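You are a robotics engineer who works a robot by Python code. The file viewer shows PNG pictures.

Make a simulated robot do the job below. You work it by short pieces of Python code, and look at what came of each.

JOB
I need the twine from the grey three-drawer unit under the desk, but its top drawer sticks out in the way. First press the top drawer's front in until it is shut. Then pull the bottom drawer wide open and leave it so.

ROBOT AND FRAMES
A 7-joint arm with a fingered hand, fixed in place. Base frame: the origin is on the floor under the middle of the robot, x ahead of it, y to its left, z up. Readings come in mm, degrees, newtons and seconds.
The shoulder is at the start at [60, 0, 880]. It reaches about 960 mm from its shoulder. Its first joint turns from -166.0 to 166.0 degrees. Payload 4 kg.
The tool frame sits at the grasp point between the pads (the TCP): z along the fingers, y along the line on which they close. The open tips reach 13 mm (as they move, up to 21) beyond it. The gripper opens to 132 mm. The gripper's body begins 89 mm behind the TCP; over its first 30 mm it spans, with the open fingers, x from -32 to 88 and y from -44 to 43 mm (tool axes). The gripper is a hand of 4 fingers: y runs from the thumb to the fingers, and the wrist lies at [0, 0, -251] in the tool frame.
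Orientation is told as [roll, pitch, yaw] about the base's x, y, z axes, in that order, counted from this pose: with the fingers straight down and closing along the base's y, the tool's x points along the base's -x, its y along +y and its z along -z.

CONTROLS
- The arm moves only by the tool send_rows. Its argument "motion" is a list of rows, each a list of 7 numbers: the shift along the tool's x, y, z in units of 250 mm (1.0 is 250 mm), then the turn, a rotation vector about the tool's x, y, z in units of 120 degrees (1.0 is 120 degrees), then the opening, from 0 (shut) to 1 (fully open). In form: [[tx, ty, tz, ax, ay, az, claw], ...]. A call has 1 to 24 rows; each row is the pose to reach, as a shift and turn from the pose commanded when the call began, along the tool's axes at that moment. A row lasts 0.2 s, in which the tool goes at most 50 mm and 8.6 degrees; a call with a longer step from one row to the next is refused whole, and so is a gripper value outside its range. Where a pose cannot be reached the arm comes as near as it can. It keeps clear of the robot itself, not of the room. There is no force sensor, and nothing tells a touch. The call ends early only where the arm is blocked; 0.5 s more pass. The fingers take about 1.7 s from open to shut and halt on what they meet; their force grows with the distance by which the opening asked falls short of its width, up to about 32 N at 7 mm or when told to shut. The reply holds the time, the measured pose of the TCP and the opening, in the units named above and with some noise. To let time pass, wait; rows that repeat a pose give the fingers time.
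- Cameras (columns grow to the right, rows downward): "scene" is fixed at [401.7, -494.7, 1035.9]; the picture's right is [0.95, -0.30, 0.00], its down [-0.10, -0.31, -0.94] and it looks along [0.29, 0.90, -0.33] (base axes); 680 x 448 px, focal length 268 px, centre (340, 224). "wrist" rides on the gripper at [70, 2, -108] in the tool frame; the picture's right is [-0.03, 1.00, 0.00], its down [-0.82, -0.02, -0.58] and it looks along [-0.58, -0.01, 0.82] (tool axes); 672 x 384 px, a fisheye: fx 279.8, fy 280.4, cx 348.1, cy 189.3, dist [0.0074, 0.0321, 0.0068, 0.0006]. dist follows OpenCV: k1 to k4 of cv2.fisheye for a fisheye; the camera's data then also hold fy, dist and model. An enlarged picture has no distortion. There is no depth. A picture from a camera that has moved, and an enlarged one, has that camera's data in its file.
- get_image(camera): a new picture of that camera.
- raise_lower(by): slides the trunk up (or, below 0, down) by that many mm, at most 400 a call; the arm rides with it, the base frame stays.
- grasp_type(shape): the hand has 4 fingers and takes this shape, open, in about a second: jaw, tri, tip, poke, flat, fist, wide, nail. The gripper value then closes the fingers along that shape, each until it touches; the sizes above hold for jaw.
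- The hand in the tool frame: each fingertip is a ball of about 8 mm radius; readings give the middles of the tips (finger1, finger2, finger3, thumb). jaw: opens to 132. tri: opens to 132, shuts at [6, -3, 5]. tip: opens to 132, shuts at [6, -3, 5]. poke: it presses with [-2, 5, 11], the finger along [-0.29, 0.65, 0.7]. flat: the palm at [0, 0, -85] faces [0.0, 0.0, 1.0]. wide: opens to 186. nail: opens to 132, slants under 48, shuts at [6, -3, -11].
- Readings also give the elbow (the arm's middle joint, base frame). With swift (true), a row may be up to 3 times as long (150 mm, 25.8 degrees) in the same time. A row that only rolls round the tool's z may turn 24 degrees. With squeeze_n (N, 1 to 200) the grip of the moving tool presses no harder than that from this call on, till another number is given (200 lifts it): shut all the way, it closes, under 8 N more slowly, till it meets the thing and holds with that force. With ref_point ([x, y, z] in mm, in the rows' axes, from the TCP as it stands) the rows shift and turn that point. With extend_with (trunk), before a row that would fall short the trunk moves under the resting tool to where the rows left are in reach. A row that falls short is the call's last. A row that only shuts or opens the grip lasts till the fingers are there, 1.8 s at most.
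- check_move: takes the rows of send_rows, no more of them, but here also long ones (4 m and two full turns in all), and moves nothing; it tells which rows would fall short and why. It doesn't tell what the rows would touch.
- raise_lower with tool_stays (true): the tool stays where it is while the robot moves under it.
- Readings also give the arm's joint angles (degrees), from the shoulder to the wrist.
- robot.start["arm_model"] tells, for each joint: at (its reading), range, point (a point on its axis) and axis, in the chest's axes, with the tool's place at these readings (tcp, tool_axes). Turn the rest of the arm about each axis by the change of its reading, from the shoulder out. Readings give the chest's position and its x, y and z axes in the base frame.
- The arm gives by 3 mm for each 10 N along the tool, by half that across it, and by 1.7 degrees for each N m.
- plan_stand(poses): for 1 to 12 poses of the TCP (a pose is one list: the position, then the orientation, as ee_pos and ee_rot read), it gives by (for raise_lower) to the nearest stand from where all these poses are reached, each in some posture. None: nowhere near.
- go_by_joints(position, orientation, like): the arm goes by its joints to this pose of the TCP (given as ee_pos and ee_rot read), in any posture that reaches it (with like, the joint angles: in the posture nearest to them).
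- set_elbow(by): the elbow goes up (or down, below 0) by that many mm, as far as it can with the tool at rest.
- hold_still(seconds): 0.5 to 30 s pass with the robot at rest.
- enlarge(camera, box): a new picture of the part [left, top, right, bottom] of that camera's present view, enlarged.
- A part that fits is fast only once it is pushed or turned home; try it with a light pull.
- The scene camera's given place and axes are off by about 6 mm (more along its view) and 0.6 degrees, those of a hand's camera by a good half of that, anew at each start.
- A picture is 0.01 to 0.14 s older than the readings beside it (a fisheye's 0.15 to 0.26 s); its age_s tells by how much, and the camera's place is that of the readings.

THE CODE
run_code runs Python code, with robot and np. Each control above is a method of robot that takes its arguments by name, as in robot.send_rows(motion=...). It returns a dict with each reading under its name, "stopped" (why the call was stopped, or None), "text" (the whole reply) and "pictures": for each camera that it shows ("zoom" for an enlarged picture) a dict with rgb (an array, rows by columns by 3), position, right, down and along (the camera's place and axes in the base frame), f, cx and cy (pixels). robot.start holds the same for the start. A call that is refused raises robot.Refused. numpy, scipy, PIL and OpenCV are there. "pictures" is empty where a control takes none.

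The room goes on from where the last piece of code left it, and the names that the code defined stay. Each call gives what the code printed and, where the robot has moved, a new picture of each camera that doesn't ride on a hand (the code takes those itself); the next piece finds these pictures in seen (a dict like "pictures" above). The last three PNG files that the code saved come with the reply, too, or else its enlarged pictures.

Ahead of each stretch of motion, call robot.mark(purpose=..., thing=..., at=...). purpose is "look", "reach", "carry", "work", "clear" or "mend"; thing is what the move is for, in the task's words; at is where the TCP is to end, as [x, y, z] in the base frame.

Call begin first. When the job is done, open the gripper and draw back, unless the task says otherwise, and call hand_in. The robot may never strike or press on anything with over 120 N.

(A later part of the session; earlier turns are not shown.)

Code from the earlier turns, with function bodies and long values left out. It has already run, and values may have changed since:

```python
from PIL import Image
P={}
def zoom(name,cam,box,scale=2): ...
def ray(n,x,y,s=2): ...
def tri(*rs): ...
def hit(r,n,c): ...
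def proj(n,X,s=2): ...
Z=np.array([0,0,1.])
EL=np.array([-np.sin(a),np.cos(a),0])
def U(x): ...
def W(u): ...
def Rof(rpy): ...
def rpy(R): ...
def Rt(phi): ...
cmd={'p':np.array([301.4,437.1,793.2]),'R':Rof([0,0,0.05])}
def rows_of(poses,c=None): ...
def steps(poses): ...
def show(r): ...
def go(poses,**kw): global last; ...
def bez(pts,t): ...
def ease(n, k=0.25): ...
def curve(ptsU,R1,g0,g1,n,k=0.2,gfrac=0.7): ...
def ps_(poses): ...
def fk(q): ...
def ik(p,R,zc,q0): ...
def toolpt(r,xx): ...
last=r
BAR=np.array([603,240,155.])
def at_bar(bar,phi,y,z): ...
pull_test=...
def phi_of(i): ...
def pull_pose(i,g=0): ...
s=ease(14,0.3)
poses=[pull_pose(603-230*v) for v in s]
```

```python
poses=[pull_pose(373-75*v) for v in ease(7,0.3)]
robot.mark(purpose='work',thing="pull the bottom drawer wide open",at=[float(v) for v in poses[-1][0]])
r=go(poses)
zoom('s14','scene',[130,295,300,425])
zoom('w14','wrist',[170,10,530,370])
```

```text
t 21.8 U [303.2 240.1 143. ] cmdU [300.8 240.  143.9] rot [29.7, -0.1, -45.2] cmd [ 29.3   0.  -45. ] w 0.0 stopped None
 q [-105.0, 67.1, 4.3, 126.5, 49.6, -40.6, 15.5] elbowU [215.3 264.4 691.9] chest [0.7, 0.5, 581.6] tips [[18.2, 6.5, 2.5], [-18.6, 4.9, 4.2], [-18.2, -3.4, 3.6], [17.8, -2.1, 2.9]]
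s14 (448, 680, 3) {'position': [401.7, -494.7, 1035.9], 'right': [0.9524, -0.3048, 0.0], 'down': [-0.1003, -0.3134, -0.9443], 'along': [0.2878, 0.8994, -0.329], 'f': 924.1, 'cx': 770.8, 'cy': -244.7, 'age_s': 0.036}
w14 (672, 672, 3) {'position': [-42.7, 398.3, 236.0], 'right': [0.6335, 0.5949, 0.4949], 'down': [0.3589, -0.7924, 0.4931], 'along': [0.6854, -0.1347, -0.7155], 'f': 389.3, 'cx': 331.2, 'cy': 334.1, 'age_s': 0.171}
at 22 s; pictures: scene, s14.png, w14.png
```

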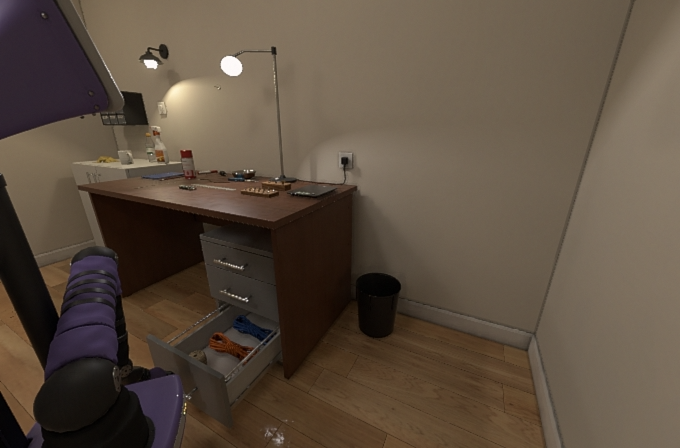

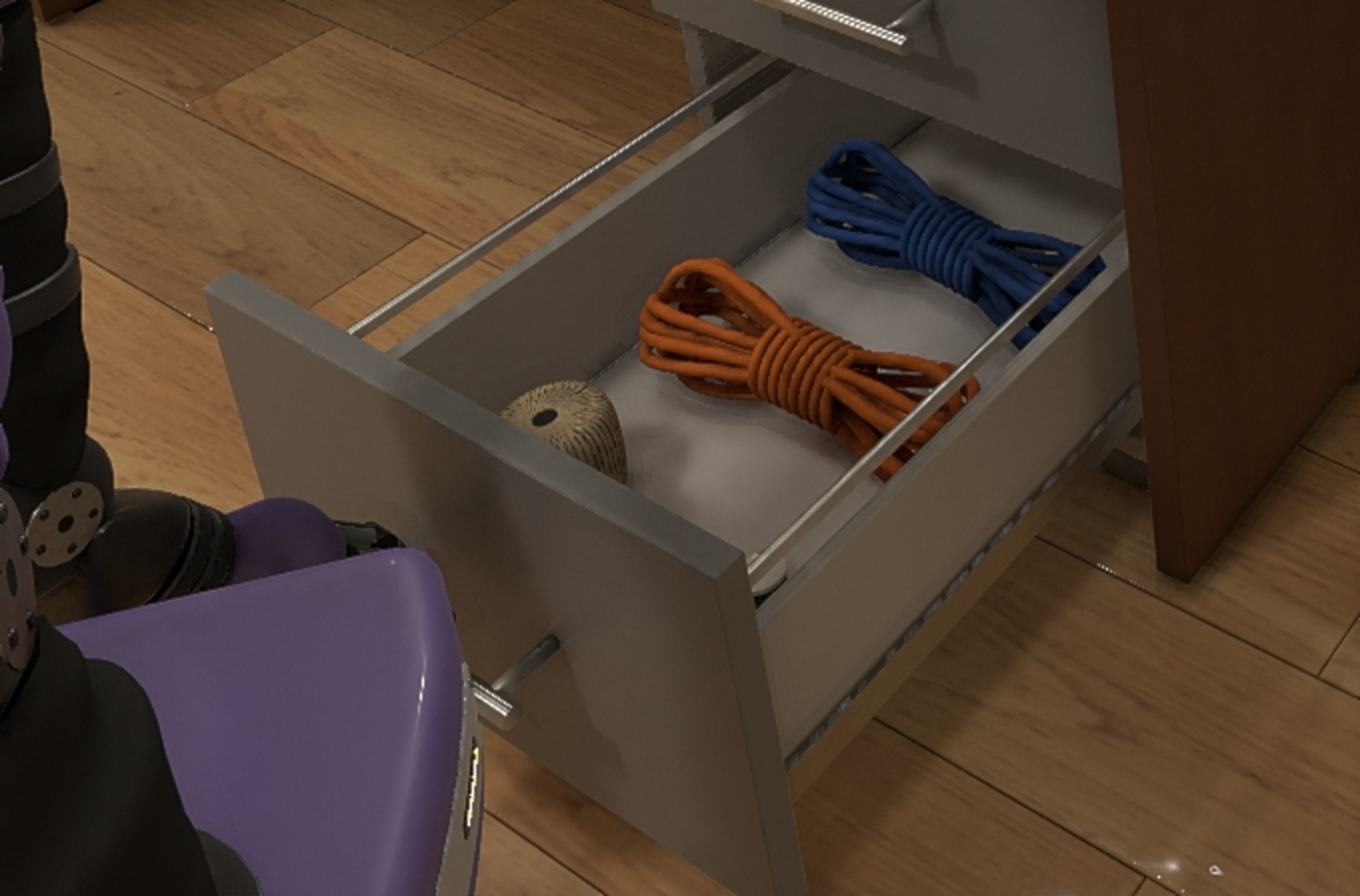

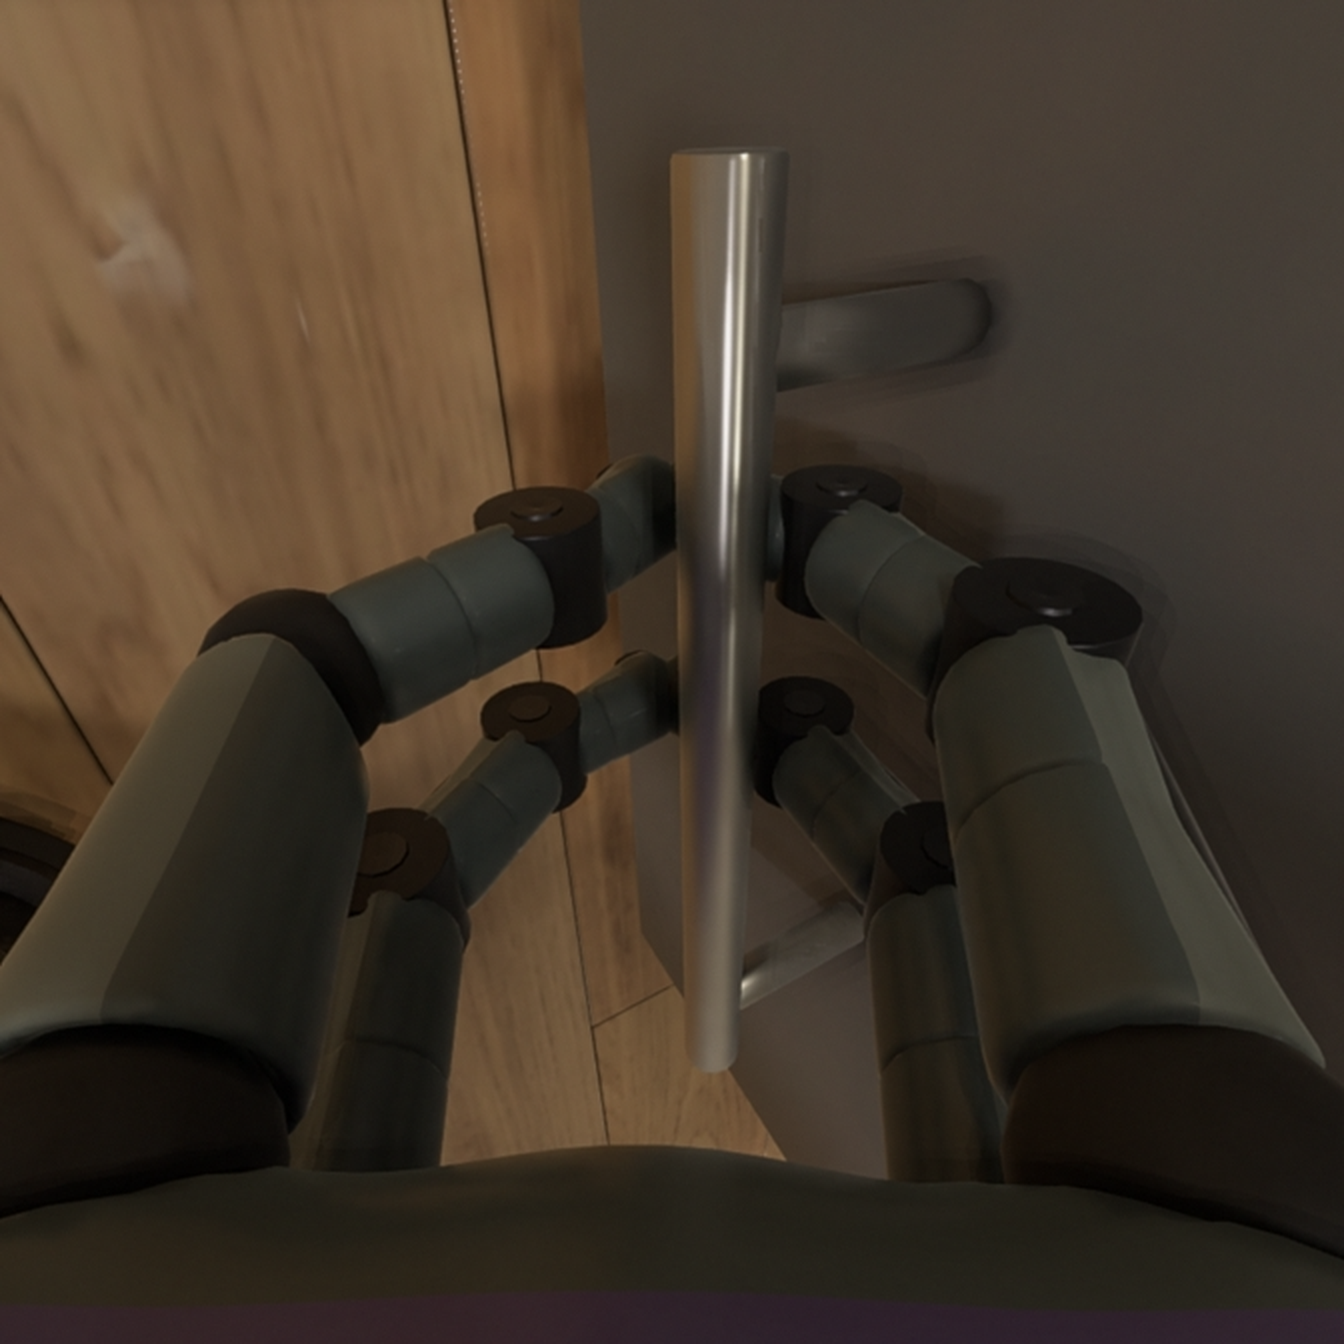

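```python
print('front TL',U(hit(ray('s14',205,291),EL,431.8)),'TR',U(hit(ray('s14',718,577),EL,16.8)),'floor end',U(hit(ray('s14',930,120),EL,400)))
zoom('w15','wrist',[20,100,260,384])
zoom('s15','scene',[220,295,290,345])
```

```text
front TL [339.5 431.8 269.4] TR [343.6  16.8 269.3] floor end [837.6 400.   57.9]
w15 (672, 672, 3) {'position': [-42.7, 398.3, 236.0], 'right': [0.6335, 0.5949, 0.4949], 'down': [0.3589, -0.7924, 0.4931], 'along': [0.6854, -0.1347, -0.7155], 'f': 156.7, 'cx': 335.8, 'cy': 335.8, 'age_s': 0.171}
s15 (448, 680, 3) {'position': [401.7, -494.7, 1035.9], 'right': [0.9524, -0.3048, 0.0], 'down': [-0.1003, -0.3134, -0.9443], 'along': [0.2878, 0.8994, -0.329], 'f': 2402.7, 'cx': 1101.6, 'cy': -636.2, 'age_s': 0.036}
at 22 s; pictures: w15.png, s15.png
```

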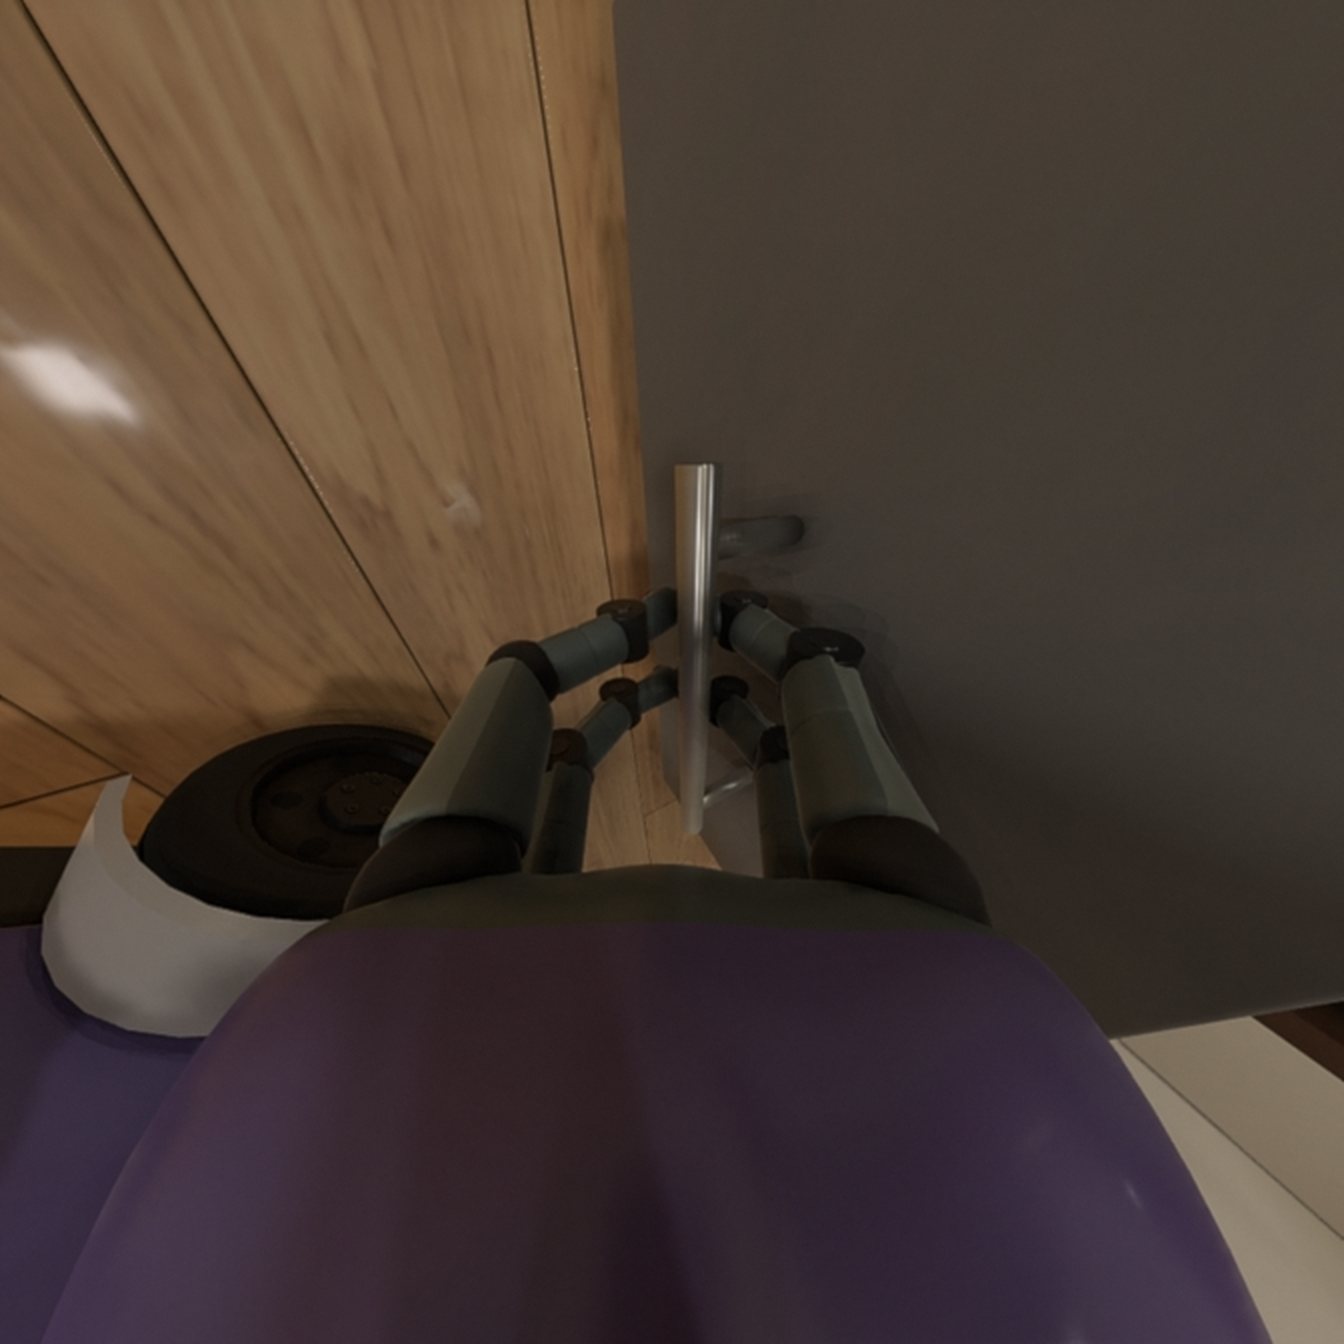

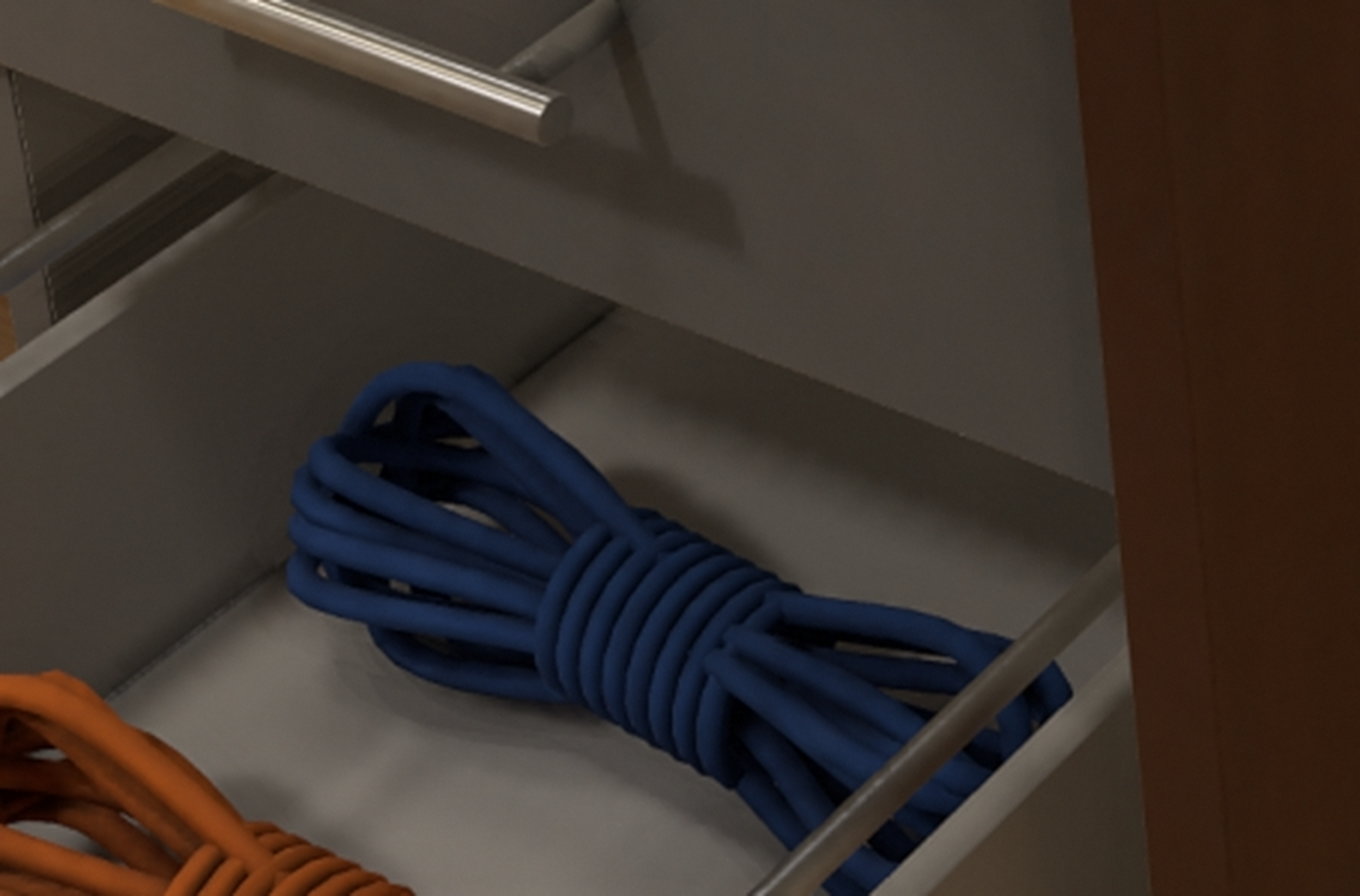

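```python
x,e=tri(ray('w15',130,775),ray('w3',1268,510));print('rear outer tip',x,e)
yo=x[1]
print('front outer tip',hit(ray('w3',1325,826),[0,1,0],yo),U(hit(ray('w3',1325,826),[0,1,0],yo)))
for qq in [(122,830),(160,880),(230,910),(300,922),(95,830),(130,885),(200,915),(365,800),(340,725)]:
    print(qq,hit(ray('w15',*qq),[0,1,0],yo))
for qq in [(1262,560),(1268,620),(1280,700),(1300,770)]:
    xx=hit(ray('w3',*qq),[0,1,0],yo);print(qq,xx,U(xx))
test=[pull_pose(i) for i in (280,260,245,230,220,210,200,190)]
print(robot.check_move(motion=rows_of(test))['text'])
test=[(*at_bar(np.array([i,240,155.]),ph,3,-11),0) for i,ph in ((280,63),(260,66),(245,68),(230,70),(220,71),(210,72),(200,72),(190,72))]
print(robot.check_move(motion=rows_of(test))['text'])
```

```text
rear outer tip [-78.7 231.2  72. ] [2.1, 2.1]
front outer tip [ 67.4 231.2  61.2] [211.1 115.8  61.2]
(122, 830) [-68.5 231.2  94.8]
(160, 880) [-54.  231.2 113.6]
(230, 910) [-35.7 231.2 125.9]
(300, 922) [-17.6 231.2 133. ]
(95, 830) [-73.3 231.2  94.8]
(130, 885) [-58.9 231.2 114.8]
(200, 915) [-41.6 231.2 126.6]
(365, 800) [ -8.6 231.2  75.9]
(340, 725) [-28.5 231.2  21.3]
(1262, 560) [-46.5 231.2 111.5] [130.6 196.4 111.5]
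(1268, 620) [-18.  231.2 122.5] [150.7 176.2 122.5]
(1280, 700) [ 18.6 231.2 127.8] [176.6 150.3 127.8]
(1300, 770) [ 47.  231.2 107.4] [196.7 130.2 107.4]
would fall short: row 7, 8 (row 7: the arm would meet the robot's body; short by 6.0 mm and 1.0 degrees; no clear posture reaches the last pose from here; it does with the tool turned by [-11.0, 11.0, 0.0] degrees about the base axes; with extend_with the robot looks for a place from which the rows are in reach)
fingertips at the last pose, as now bent (base frame): [[-42.0, 323.0, 143.0], [-17.0, 297.0, 141.0], [-23.0, 291.0, 139.0], [-48.0, 317.0, 140.0]]
would fall short: row 7, 8 (row 7: the arm would meet the robot's body; short by 7.0 mm and 0.0 degrees; no clear posture reaches the last pose from here; it does with the tool turned by [-11.0, 11.0, 0.0] degrees about the base axes; with extend_with the robot looks for a place from which the rows are in reach)
fingertips at the last pose, as now bent (base frame): [[-42.0, 323.0, 143.0], [-18.0, 297.0, 140.0], [-24.0, 290.0, 139.0], [-48.0, 317.0, 140.0]]
at 22 s; pictures: scene
```

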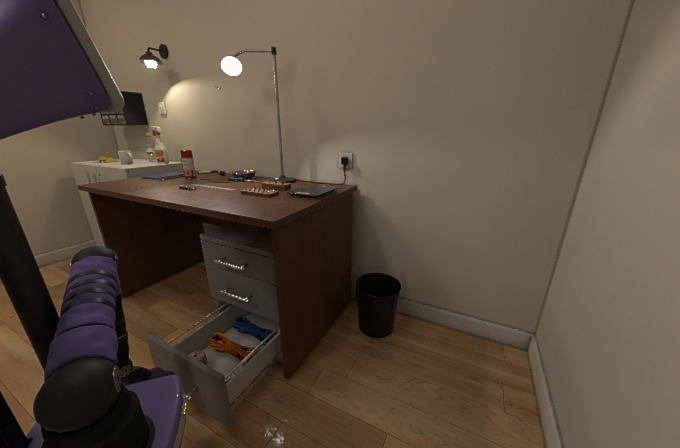

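```python
robot.mark(purpose='work',thing="pull the bottom drawer wide open",at=[float(v) for v in pull_pose(214)[0]])
cur=298
for tgt in (275,253,233,214):
    poses=[pull_pose(cur+(tgt-cur)*v) for v in (0.35,0.72,1.0)]
    r=go(poses);cur=tgt
    lag=U(np.array(r['ee_pos']))[0]-U(cmd['p'])[0]
    print('lag',round(lag,1))
    if r['stopped'] or lag>4.5 or r['gripper_width']>2 or max(r['fingertips'][0][1],r['fingertips'][1][1])>9: break
zoom('s16','scene',[120,295,300,440])
zoom('w16','wrist',[20,100,260,384])
```

```text
t 22.7 U [278.6 238.7 143.7] cmdU [277.4 240.  143.9] rot [27.7, -0.1, -45.2] cmd [ 27.5   0.  -45. ] w 0.0 stopped None
 q [-104.1, 66.5, 7.7, 128.3, 51.2, -41.7, 14.6] elbowU [222.2 263.8 692.8] chest [0.0, 0.4, 579.0] tips [[18.2, 6.5, 2.5], [-18.6, 4.9, 4.2], [-18.2, -3.4, 3.6], [17.8, -2.1, 2.9]]
lag 1.2
t 23.6 U [257.4 239.9 143.2] cmdU [255.1 240.  143.8] rot [25.9, 0.2, -44.8] cmd [ 25.8   0.  -45. ] w 0.0 stopped None
 q [-103.1, 66.7, 10.9, 129.8, 51.6, -43.2, 14.6] elbowU [223.  263.3 693. ] chest [-0.3, 0.4, 579.2] tips [[18.2, 6.5, 2.5], [-18.6, 4.9, 4.2], [-18.2, -3.4, 3.6], [17.8, -2.1, 2.9]]
lag 2.3
t 24.6 U [236.3 240.1 143.2] cmdU [234.8 240.  143.7] rot [24.0, -0.2, -44.9] cmd [ 24.2   0.  -45. ] w 0.0 stopped None
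 q [-102.5, 66.8, 14.1, 130.7, 54.0, -43.9, 13.1] elbowU [227.2 261.7 689.7] chest [-0.5, 0.4, 578.6] tips [[18.2, 6.5, 2.5], [-18.6, 4.9, 4.2], [-18.2, -3.4, 3.6], [17.8, -2.1, 2.9]]
lag 1.5
t 25.5 U [220.  240.2 143.1] cmdU [215.4 240.  143.7] rot [22.8, 0.0, -44.8] cmd [ 22.4   0.  -45. ] w 0.0 stopped None
 q [-102.8, 66.8, 15.4, 131.6, 54.2, -43.9, 14.1] elbowU [224.3 261.8 689.5] chest [0.0, -0.1, 578.8] tips [[18.2, 6.5, 2.5], [-17.9, 5.6, 4.9], [-18.0, -2.7, 4.3], [17.8, -2.1, 2.9]]
lag 4.6
s16 (448, 680, 3) {'position': [401.7, -494.7, 1035.9], 'right': [0.9524, -0.3048, 0.0], 'down': [-0.1003, -0.3134, -0.9443], 'along': [0.2878, 0.8994, -0.329], 'f': 828.5, 'cx': 741.7, 'cy': -219.4, 'age_s': 0.055}
w16 (672, 672, 3) {'position': [-94.7, 347.8, 241.1], 'right': [0.6672, 0.6373, 0.3853], 'down': [0.4092, -0.7461, 0.5254], 'along': [0.6223, -0.1928, -0.7586], 'f': 156.7, 'cx': 335.8, 'cy': 335.8, 'age_s': 0.19}
at 26 s; pictures: scene, s16.png, w16.png
```

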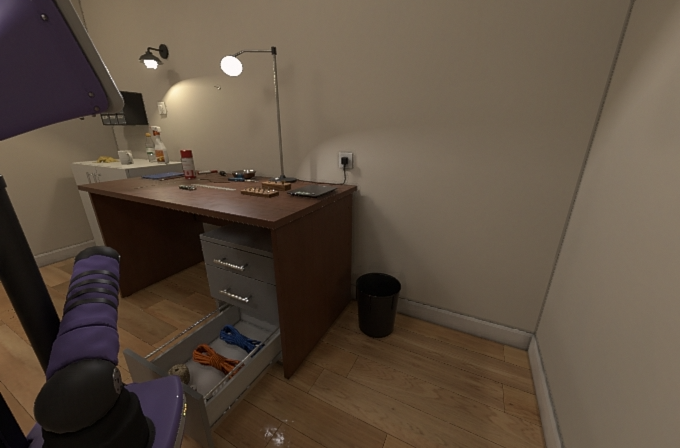

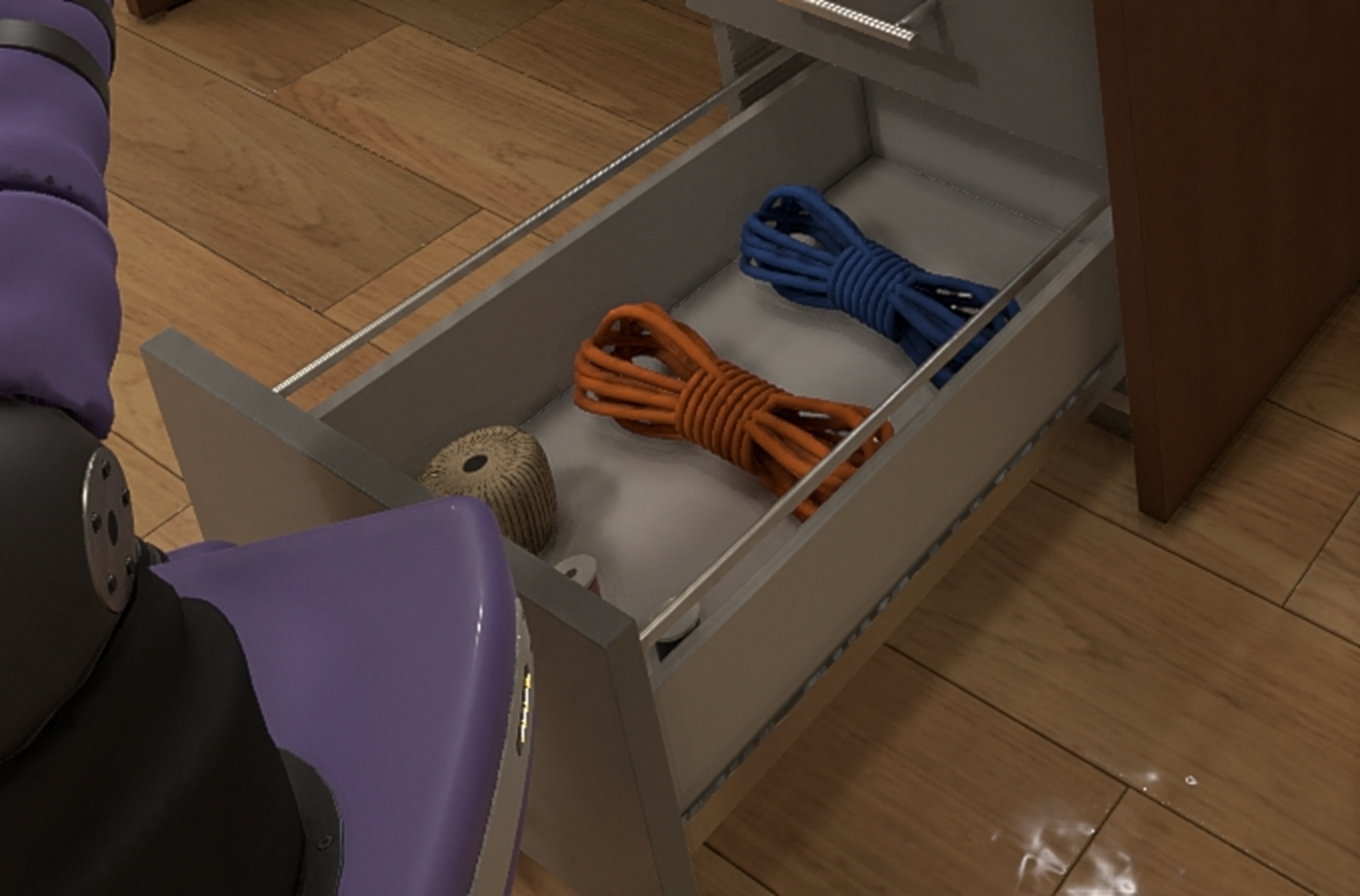

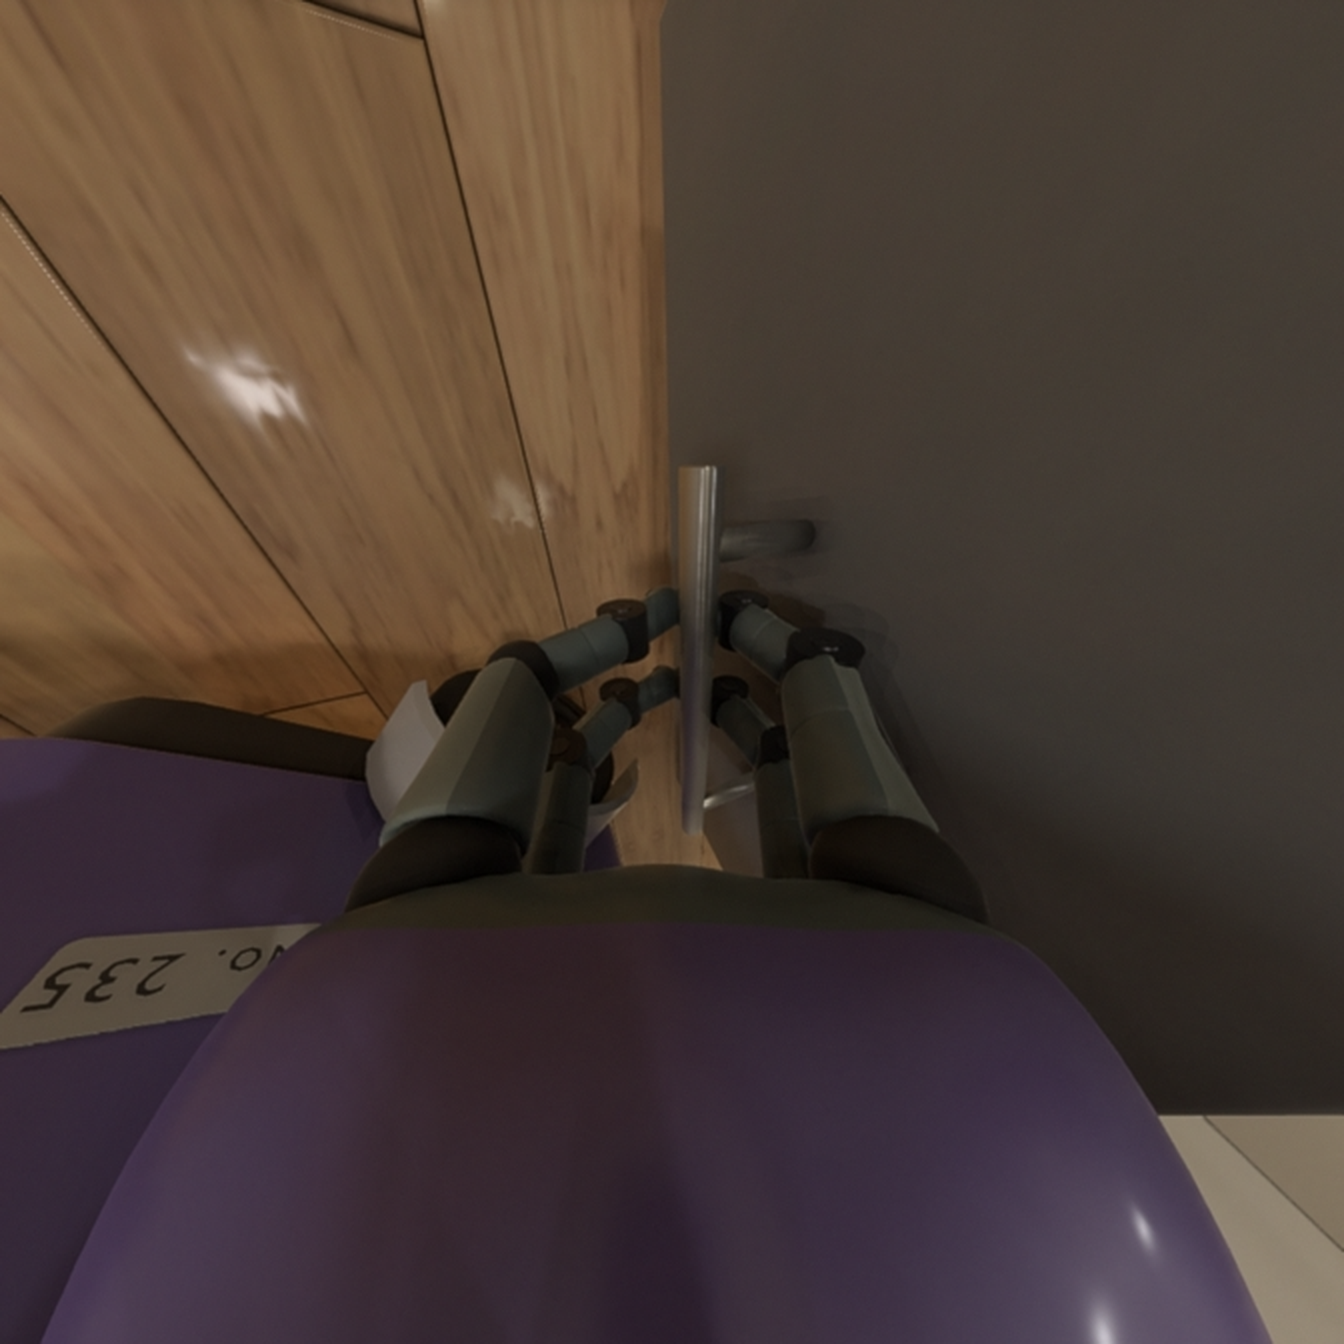

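```python
print(last['text'])
print('front TL',U(hit(ray('s16',141,347),EL,431.8)),'TR',U(hit(ray('s16',608,650),EL,16.8)),'back corner',U(hit(ray('s16',872,155),EL,400)))
print(robot.check_move(motion=rows_of([pull_pose(i) for i in (212,209,206,203,200)]))['text'])
zoom('s17','scene',[205,345,295,435])
```

```text
time: 25.5
ee_pos: [-14.3, 325.4, 143.1]
ee_rot: [22.8, 0.0, -44.8]
gripper_width: 0.0
shape: jaw
fingertips: [[18.2, 6.5, 2.5], [-17.9, 5.6, 4.9], [-18.0, -2.7, 4.3], [17.8, -2.1, 2.9]]
joint angles: [-102.8, 66.8, 15.4, 131.6, 54.2, -43.9, 14.1]
elbow: [-26.5, 343.7, 689.5]
joints allow a turn about the tool's z of: [160.0, 0.0]
trunk travel left (down, up): [-25.0, 565.0]
chest position: [0.0, -0.1, 578.8]
chest axes: [[1.0, 0.0023, -0.0001], [-0.0023, 1.0, -0.0002], [0.0001, 0.0002, 1.0]]
front TL [259.3 431.8 270.3] TR [262.6  16.8 266.6] back corner [762.  400.   59.2]
would fall short: row 4, 5 (row 4: the arm would meet the robot's body; short by 4.0 mm and 0.0 degrees; no clear posture reaches the last pose from here; it does with the tool turned by [-11.0, 11.0, 0.0] degrees about the base axes; with extend_with the robot looks for a place from which the rows are in reach)
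fingertips at the last pose, as now bent (base frame): [[-35.0, 330.0, 143.0], [-9.0, 305.0, 141.0], [-16.0, 299.0, 139.0], [-41.0, 324.0, 140.0]]
s17 (448, 680, 3) {'position': [401.7, -494.7, 1035.9], 'right': [0.9524, -0.3048, 0.0], 'down': [-0.1003, -0.3134, -0.9443], 'along': [0.2878, 0.8994, -0.329], 'f': 1334.8, 'cx': 788.0, 'cy': -602.3, 'age_s': 0.055}
at 26 s; pictures: scene, s17.png
```

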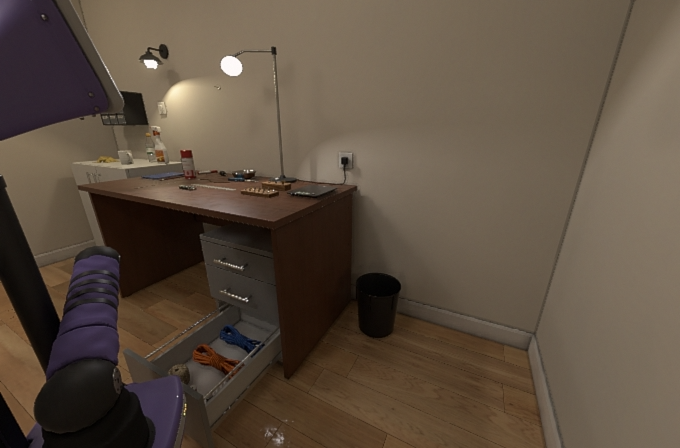

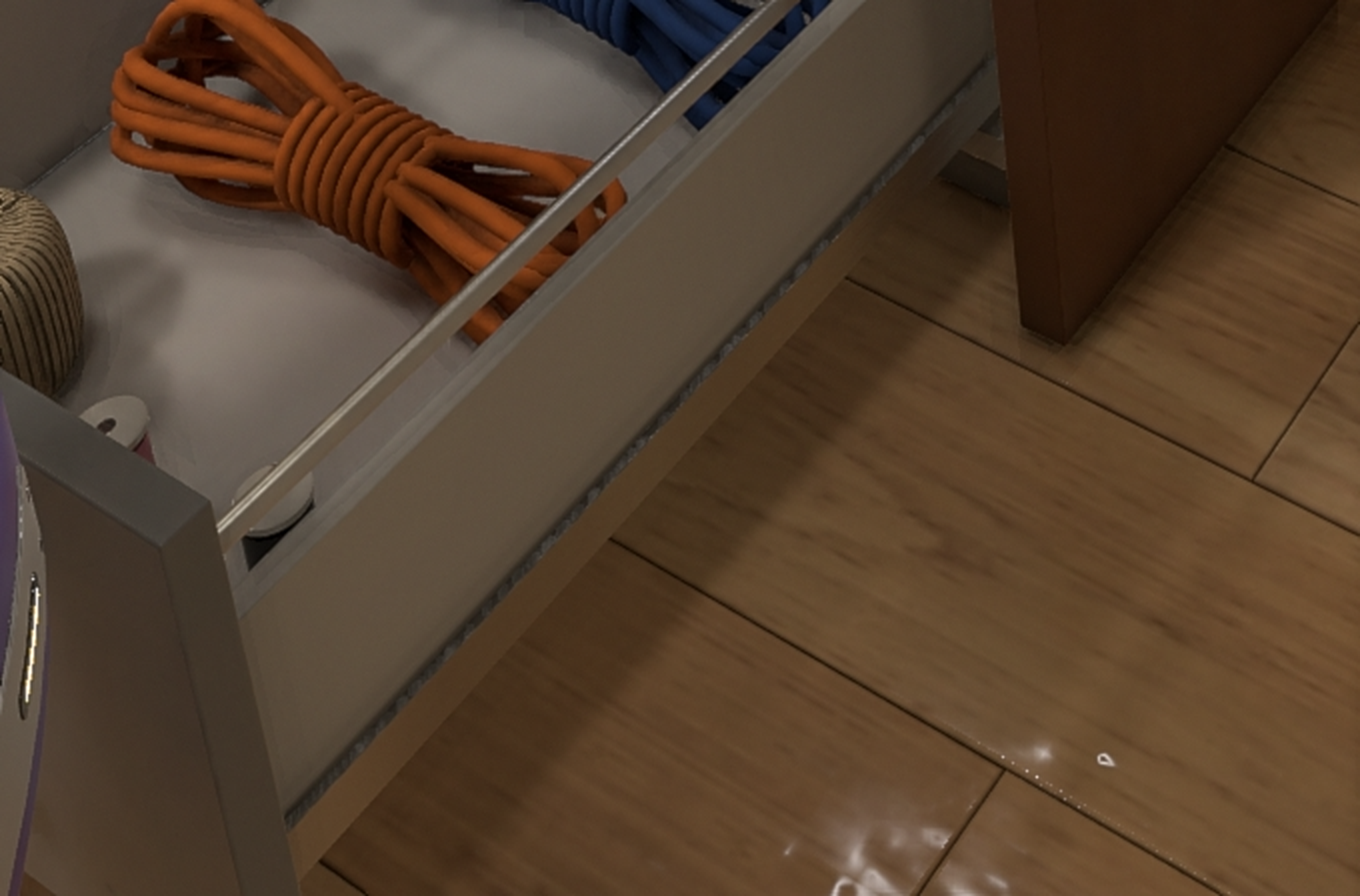

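```python
def snap(nm):
    p=robot.enlarge(camera='scene',box=[200,330,280,410])['pictures']['zoom'];P[nm]=p;return p['rgb']
a0=snap('a0')
robot.mark(purpose='work',thing="pull the bottom drawer wide open",at=[float(v) for v in pull_pose(208)[0]])
r=go([pull_pose(211),pull_pose(208)])
print('lag',U(np.array(r['ee_pos']))[0]-U(cmd['p'])[0]);print(r['text'])
a1=snap('a1')
import cv2
g0=cv2.cvtColor(a0,cv2.COLOR_RGB2GRAY).astype(np.float32);g1=cv2.cvtColor(a1,cv2.COLOR_RGB2GRAY).astype(np.float32)
print(cv2.phaseCorrelate(g0[60:220,60:330].copy(),g1[60:220,60:330].copy()), 'px per mm',(proj('a0',W([500,260,85]),1)-proj('a0',W([510,260,85]),1)))
Image.fromarray(np.hstack([a0,a1])).save('cmp.png')
```

```text
t 26.4 U [217.9 240.6 142.4] cmdU [209.3 240.  143.7] rot [22.0, 0.1, -45.5] cmd [ 21.8   0.  -45. ] w 0.0 stopped None
 q [-102.4, 66.7, 15.8, 131.6, 54.0, -43.4, 14.3] elbowU [222.9 259.9 692.7] chest [-0.3, -0.0, 578.9] tips [[18.0, 6.7, 3.7], [-17.8, 7.5, 5.4], [-17.7, -1.8, 3.6], [17.8, -2.1, 2.9]]
lag 8.630721251284086
time: 26.4
ee_pos: [-16.0, 324.2, 142.4]
ee_rot: [22.0, 0.1, -45.5]
gripper_width: 0.0
shape: jaw
fingertips: [[18.0, 6.7, 3.7], [-17.8, 7.5, 5.4], [-17.7, -1.8, 3.6], [17.8, -2.1, 2.9]]
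joint angles: [-102.4, 66.7, 15.8, 131.6, 54.0, -43.4, 14.3]
elbow: [-26.2, 341.4, 692.7]
joints allow a turn about the tool's z of: [100.0, 0.0]
trunk travel left (down, up): [-25.0, 565.0]
chest position: [-0.3, -0.0, 578.9]
chest axes: [[1.0, -0.0021, -0.0001], [0.0021, 1.0, -0.0003], [0.0001, 0.0003, 1.0]]
((0.23560663601696774, -0.19068124427248279), 0.9933147071909021) px per mm [-10.7   9.1]
at 26 s; pictures: scene, cmp.png
```

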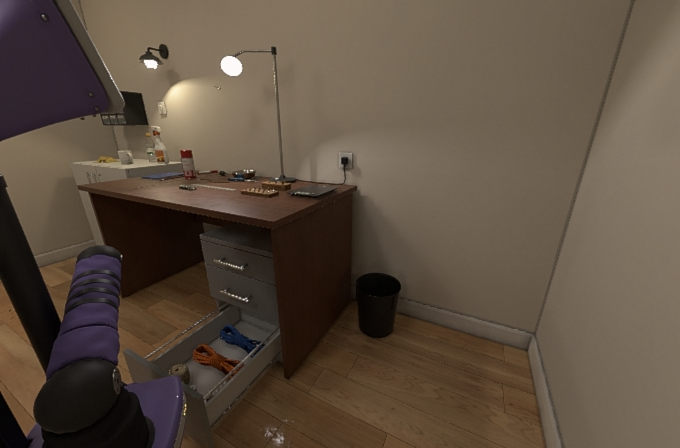

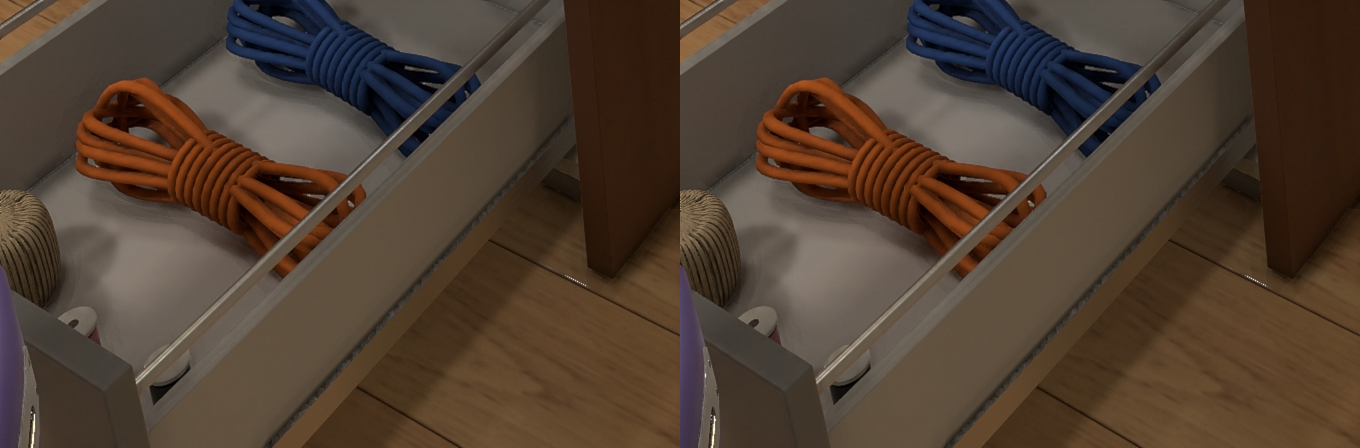

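```python
B2=np.array([224.5,240,156.])
rel=[(*at_bar(B2,67.5,y,z),g/132) for y,z,g in [(7,-12,0),(9,-11,10),(9,-8,20),(8,-5,22),(5,0,22),(3.5,7,22),(3,20,22)]]
for p,R,g in rel: print(U(p),round(g*132))
lift=[(W(u),Rt(ph),g) for u,ph,g in [([207,244,200],67.5,22/132),([206,252,235],67,22/132),([207,262,272],66.5,22/132),([210,272,308],66,0.3),([214,281,340],65.5,0.5),([218,288,364],65,0.75),([221,292,378],65,1.0),([222,293,382],65,1.0)]]
out=rel+lift
print(steps(out))
print(robot.check_move(motion=rows_of(out))['text'])
q=np.array(last['joint angles'])
for p,R,g in out[::2]:
    q,e=ik(p,R,579,q);pts=fk(q)[2];print(q,round(e,1),U(pts[3]+[0,0,579]),pts[5]+[0,0,579])
```

```text
[222.6 240.  142.2] 0
[220.4 240.  142.4] 10
[219.2 240.  145.2] 20
[219.  240.  148.3] 22
[219.9 240.  154.1] 22
[218.6 240.  161.1] 22
[214.1 240.  173.3] 22
[(13.4, 0.7), (2.2, 0.0), (3.0, 0.0), (3.2, 0.0), (5.8, 0.0), (7.2, 0.0), (13.0, 0.0), (27.9, 0.0), (35.9, 0.5), (38.3, 0.5), (37.5, 0.5), (33.5, 0.5), (25.3, 0.5), (14.9, 0.0), (4.2, 0.0)]
every row is in reach
fingertips at the last pose, as now bent (base frame): [[-57.0, 383.0, 381.0], [-31.0, 358.0, 381.0], [-37.0, 352.0, 378.0], [-63.0, 377.0, 379.0]]
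[-102.3   66.9   15.2  131.3   53.8  -43.5   13.8] 0.0 [225.1 261.  691.2] [-80.3 259.1 374.4]
[-102.7   66.5   15.5  131.7   54.3  -43.6   13.9] 0.0 [222.7 261.5 693.8] [-82.7 256.7 377.3]
[-102.6   64.9   15.6  132.7   55.1  -43.1   13.4] 0.0 [221.1 258.6 703.6] [-82.2 257.1 386.2]
[-103.3   61.5   16.4  134.8   57.5  -42.4   12.5] 0.0 [213.1 254.2 723.7] [-86.3 253.  405.5]
[-105.2   50.1   18.2  138.2   69.8  -38.3    3.7] 0.0 [184.1 229.3 789.1] [-102.   254.4  466.3]
[-102.7   37.5   23.1  137.8   90.1  -37.   -16.8] 0.0 [164.6 178.7 851.6] [-116.2  268.5  537.5]
[-98.4  29.4  28.4 135.2 105.3 -39.6 -33.6] 0.0 [153.3 137.  885. ] [-124.6  282.6  591.7]
[-96.5  27.   30.1 134.  110.  -40.5 -39.4] 0.0 [150.  123.5 893.7] [-125.4  289.   609.7]
at 26 s; pictures: scene
```

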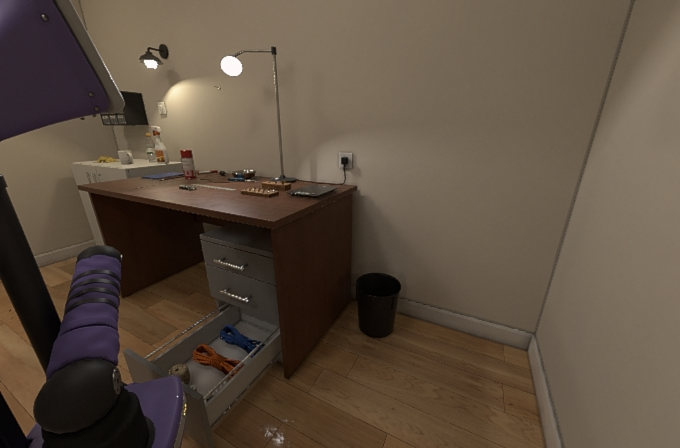

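```python
robot.mark(purpose='clear',thing="bottom drawer's handle",at=[float(v) for v in out[-1][0]])
r=go(out)
a2=snap('a2')
g2=cv2.cvtColor(a2,cv2.COLOR_RGB2GRAY).astype(np.float32)
print(cv2.phaseCorrelate(g0[60:220,60:330].copy(),g2[60:220,60:330].copy()))
zoom('s18','scene',[110,215,320,440])
zoom('s19','scene',[190,225,290,315])
zoom('w18','wrist',[20,0,660,384])
```

```text
t 29.9 U [221.3 293.  382.1] cmdU [222. 293. 382.] rot [25.0, 0.3, -44.9] cmd [ 25.   0. -45.] w 94.3 stopped None
 q [-96.7, 27.0, 29.8, 134.1, 109.6, -40.2, -38.9] elbowU [148.8 123.2 894.2] chest [0.5, 0.1, 580.8] tips [[18.2, 57.3, 5.7], [-18.5, 57.1, 5.8], [-18.4, -57.5, 5.4], [17.6, -58.8, 6.2]]
((0.39422399770342054, -0.35836837920304276), 0.9673394233209115)
s18 (448, 680, 3) {'position': [401.7, -494.7, 1035.9], 'right': [0.9524, -0.3048, 0.0], 'down': [-0.1003, -0.3134, -0.9443], 'along': [0.2878, 0.8994, -0.329], 'f': 533.9, 'cx': 588.9, 'cy': 17.9, 'age_s': 0.038}
s19 (448, 680, 3) {'position': [401.7, -494.7, 1035.9], 'right': [0.9524, -0.3048, 0.0], 'down': [-0.1003, -0.3134, -0.9443], 'along': [0.2878, 0.8994, -0.329], 'f': 1334.8, 'cx': 837.8, 'cy': -5.0, 'age_s': 0.039}
w18 (672, 672, 3) {'position': [-131.7, 383.2, 480.8], 'right': [0.6611, 0.6209, 0.4212], 'down': [0.3929, -0.7647, 0.5107], 'along': [0.6393, -0.1721, -0.7495], 'f': 156.7, 'cx': 335.8, 'cy': 335.8, 'age_s': 0.174}
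at 30 s; pictures: scene, s18.png, s19.png, w18.png
```

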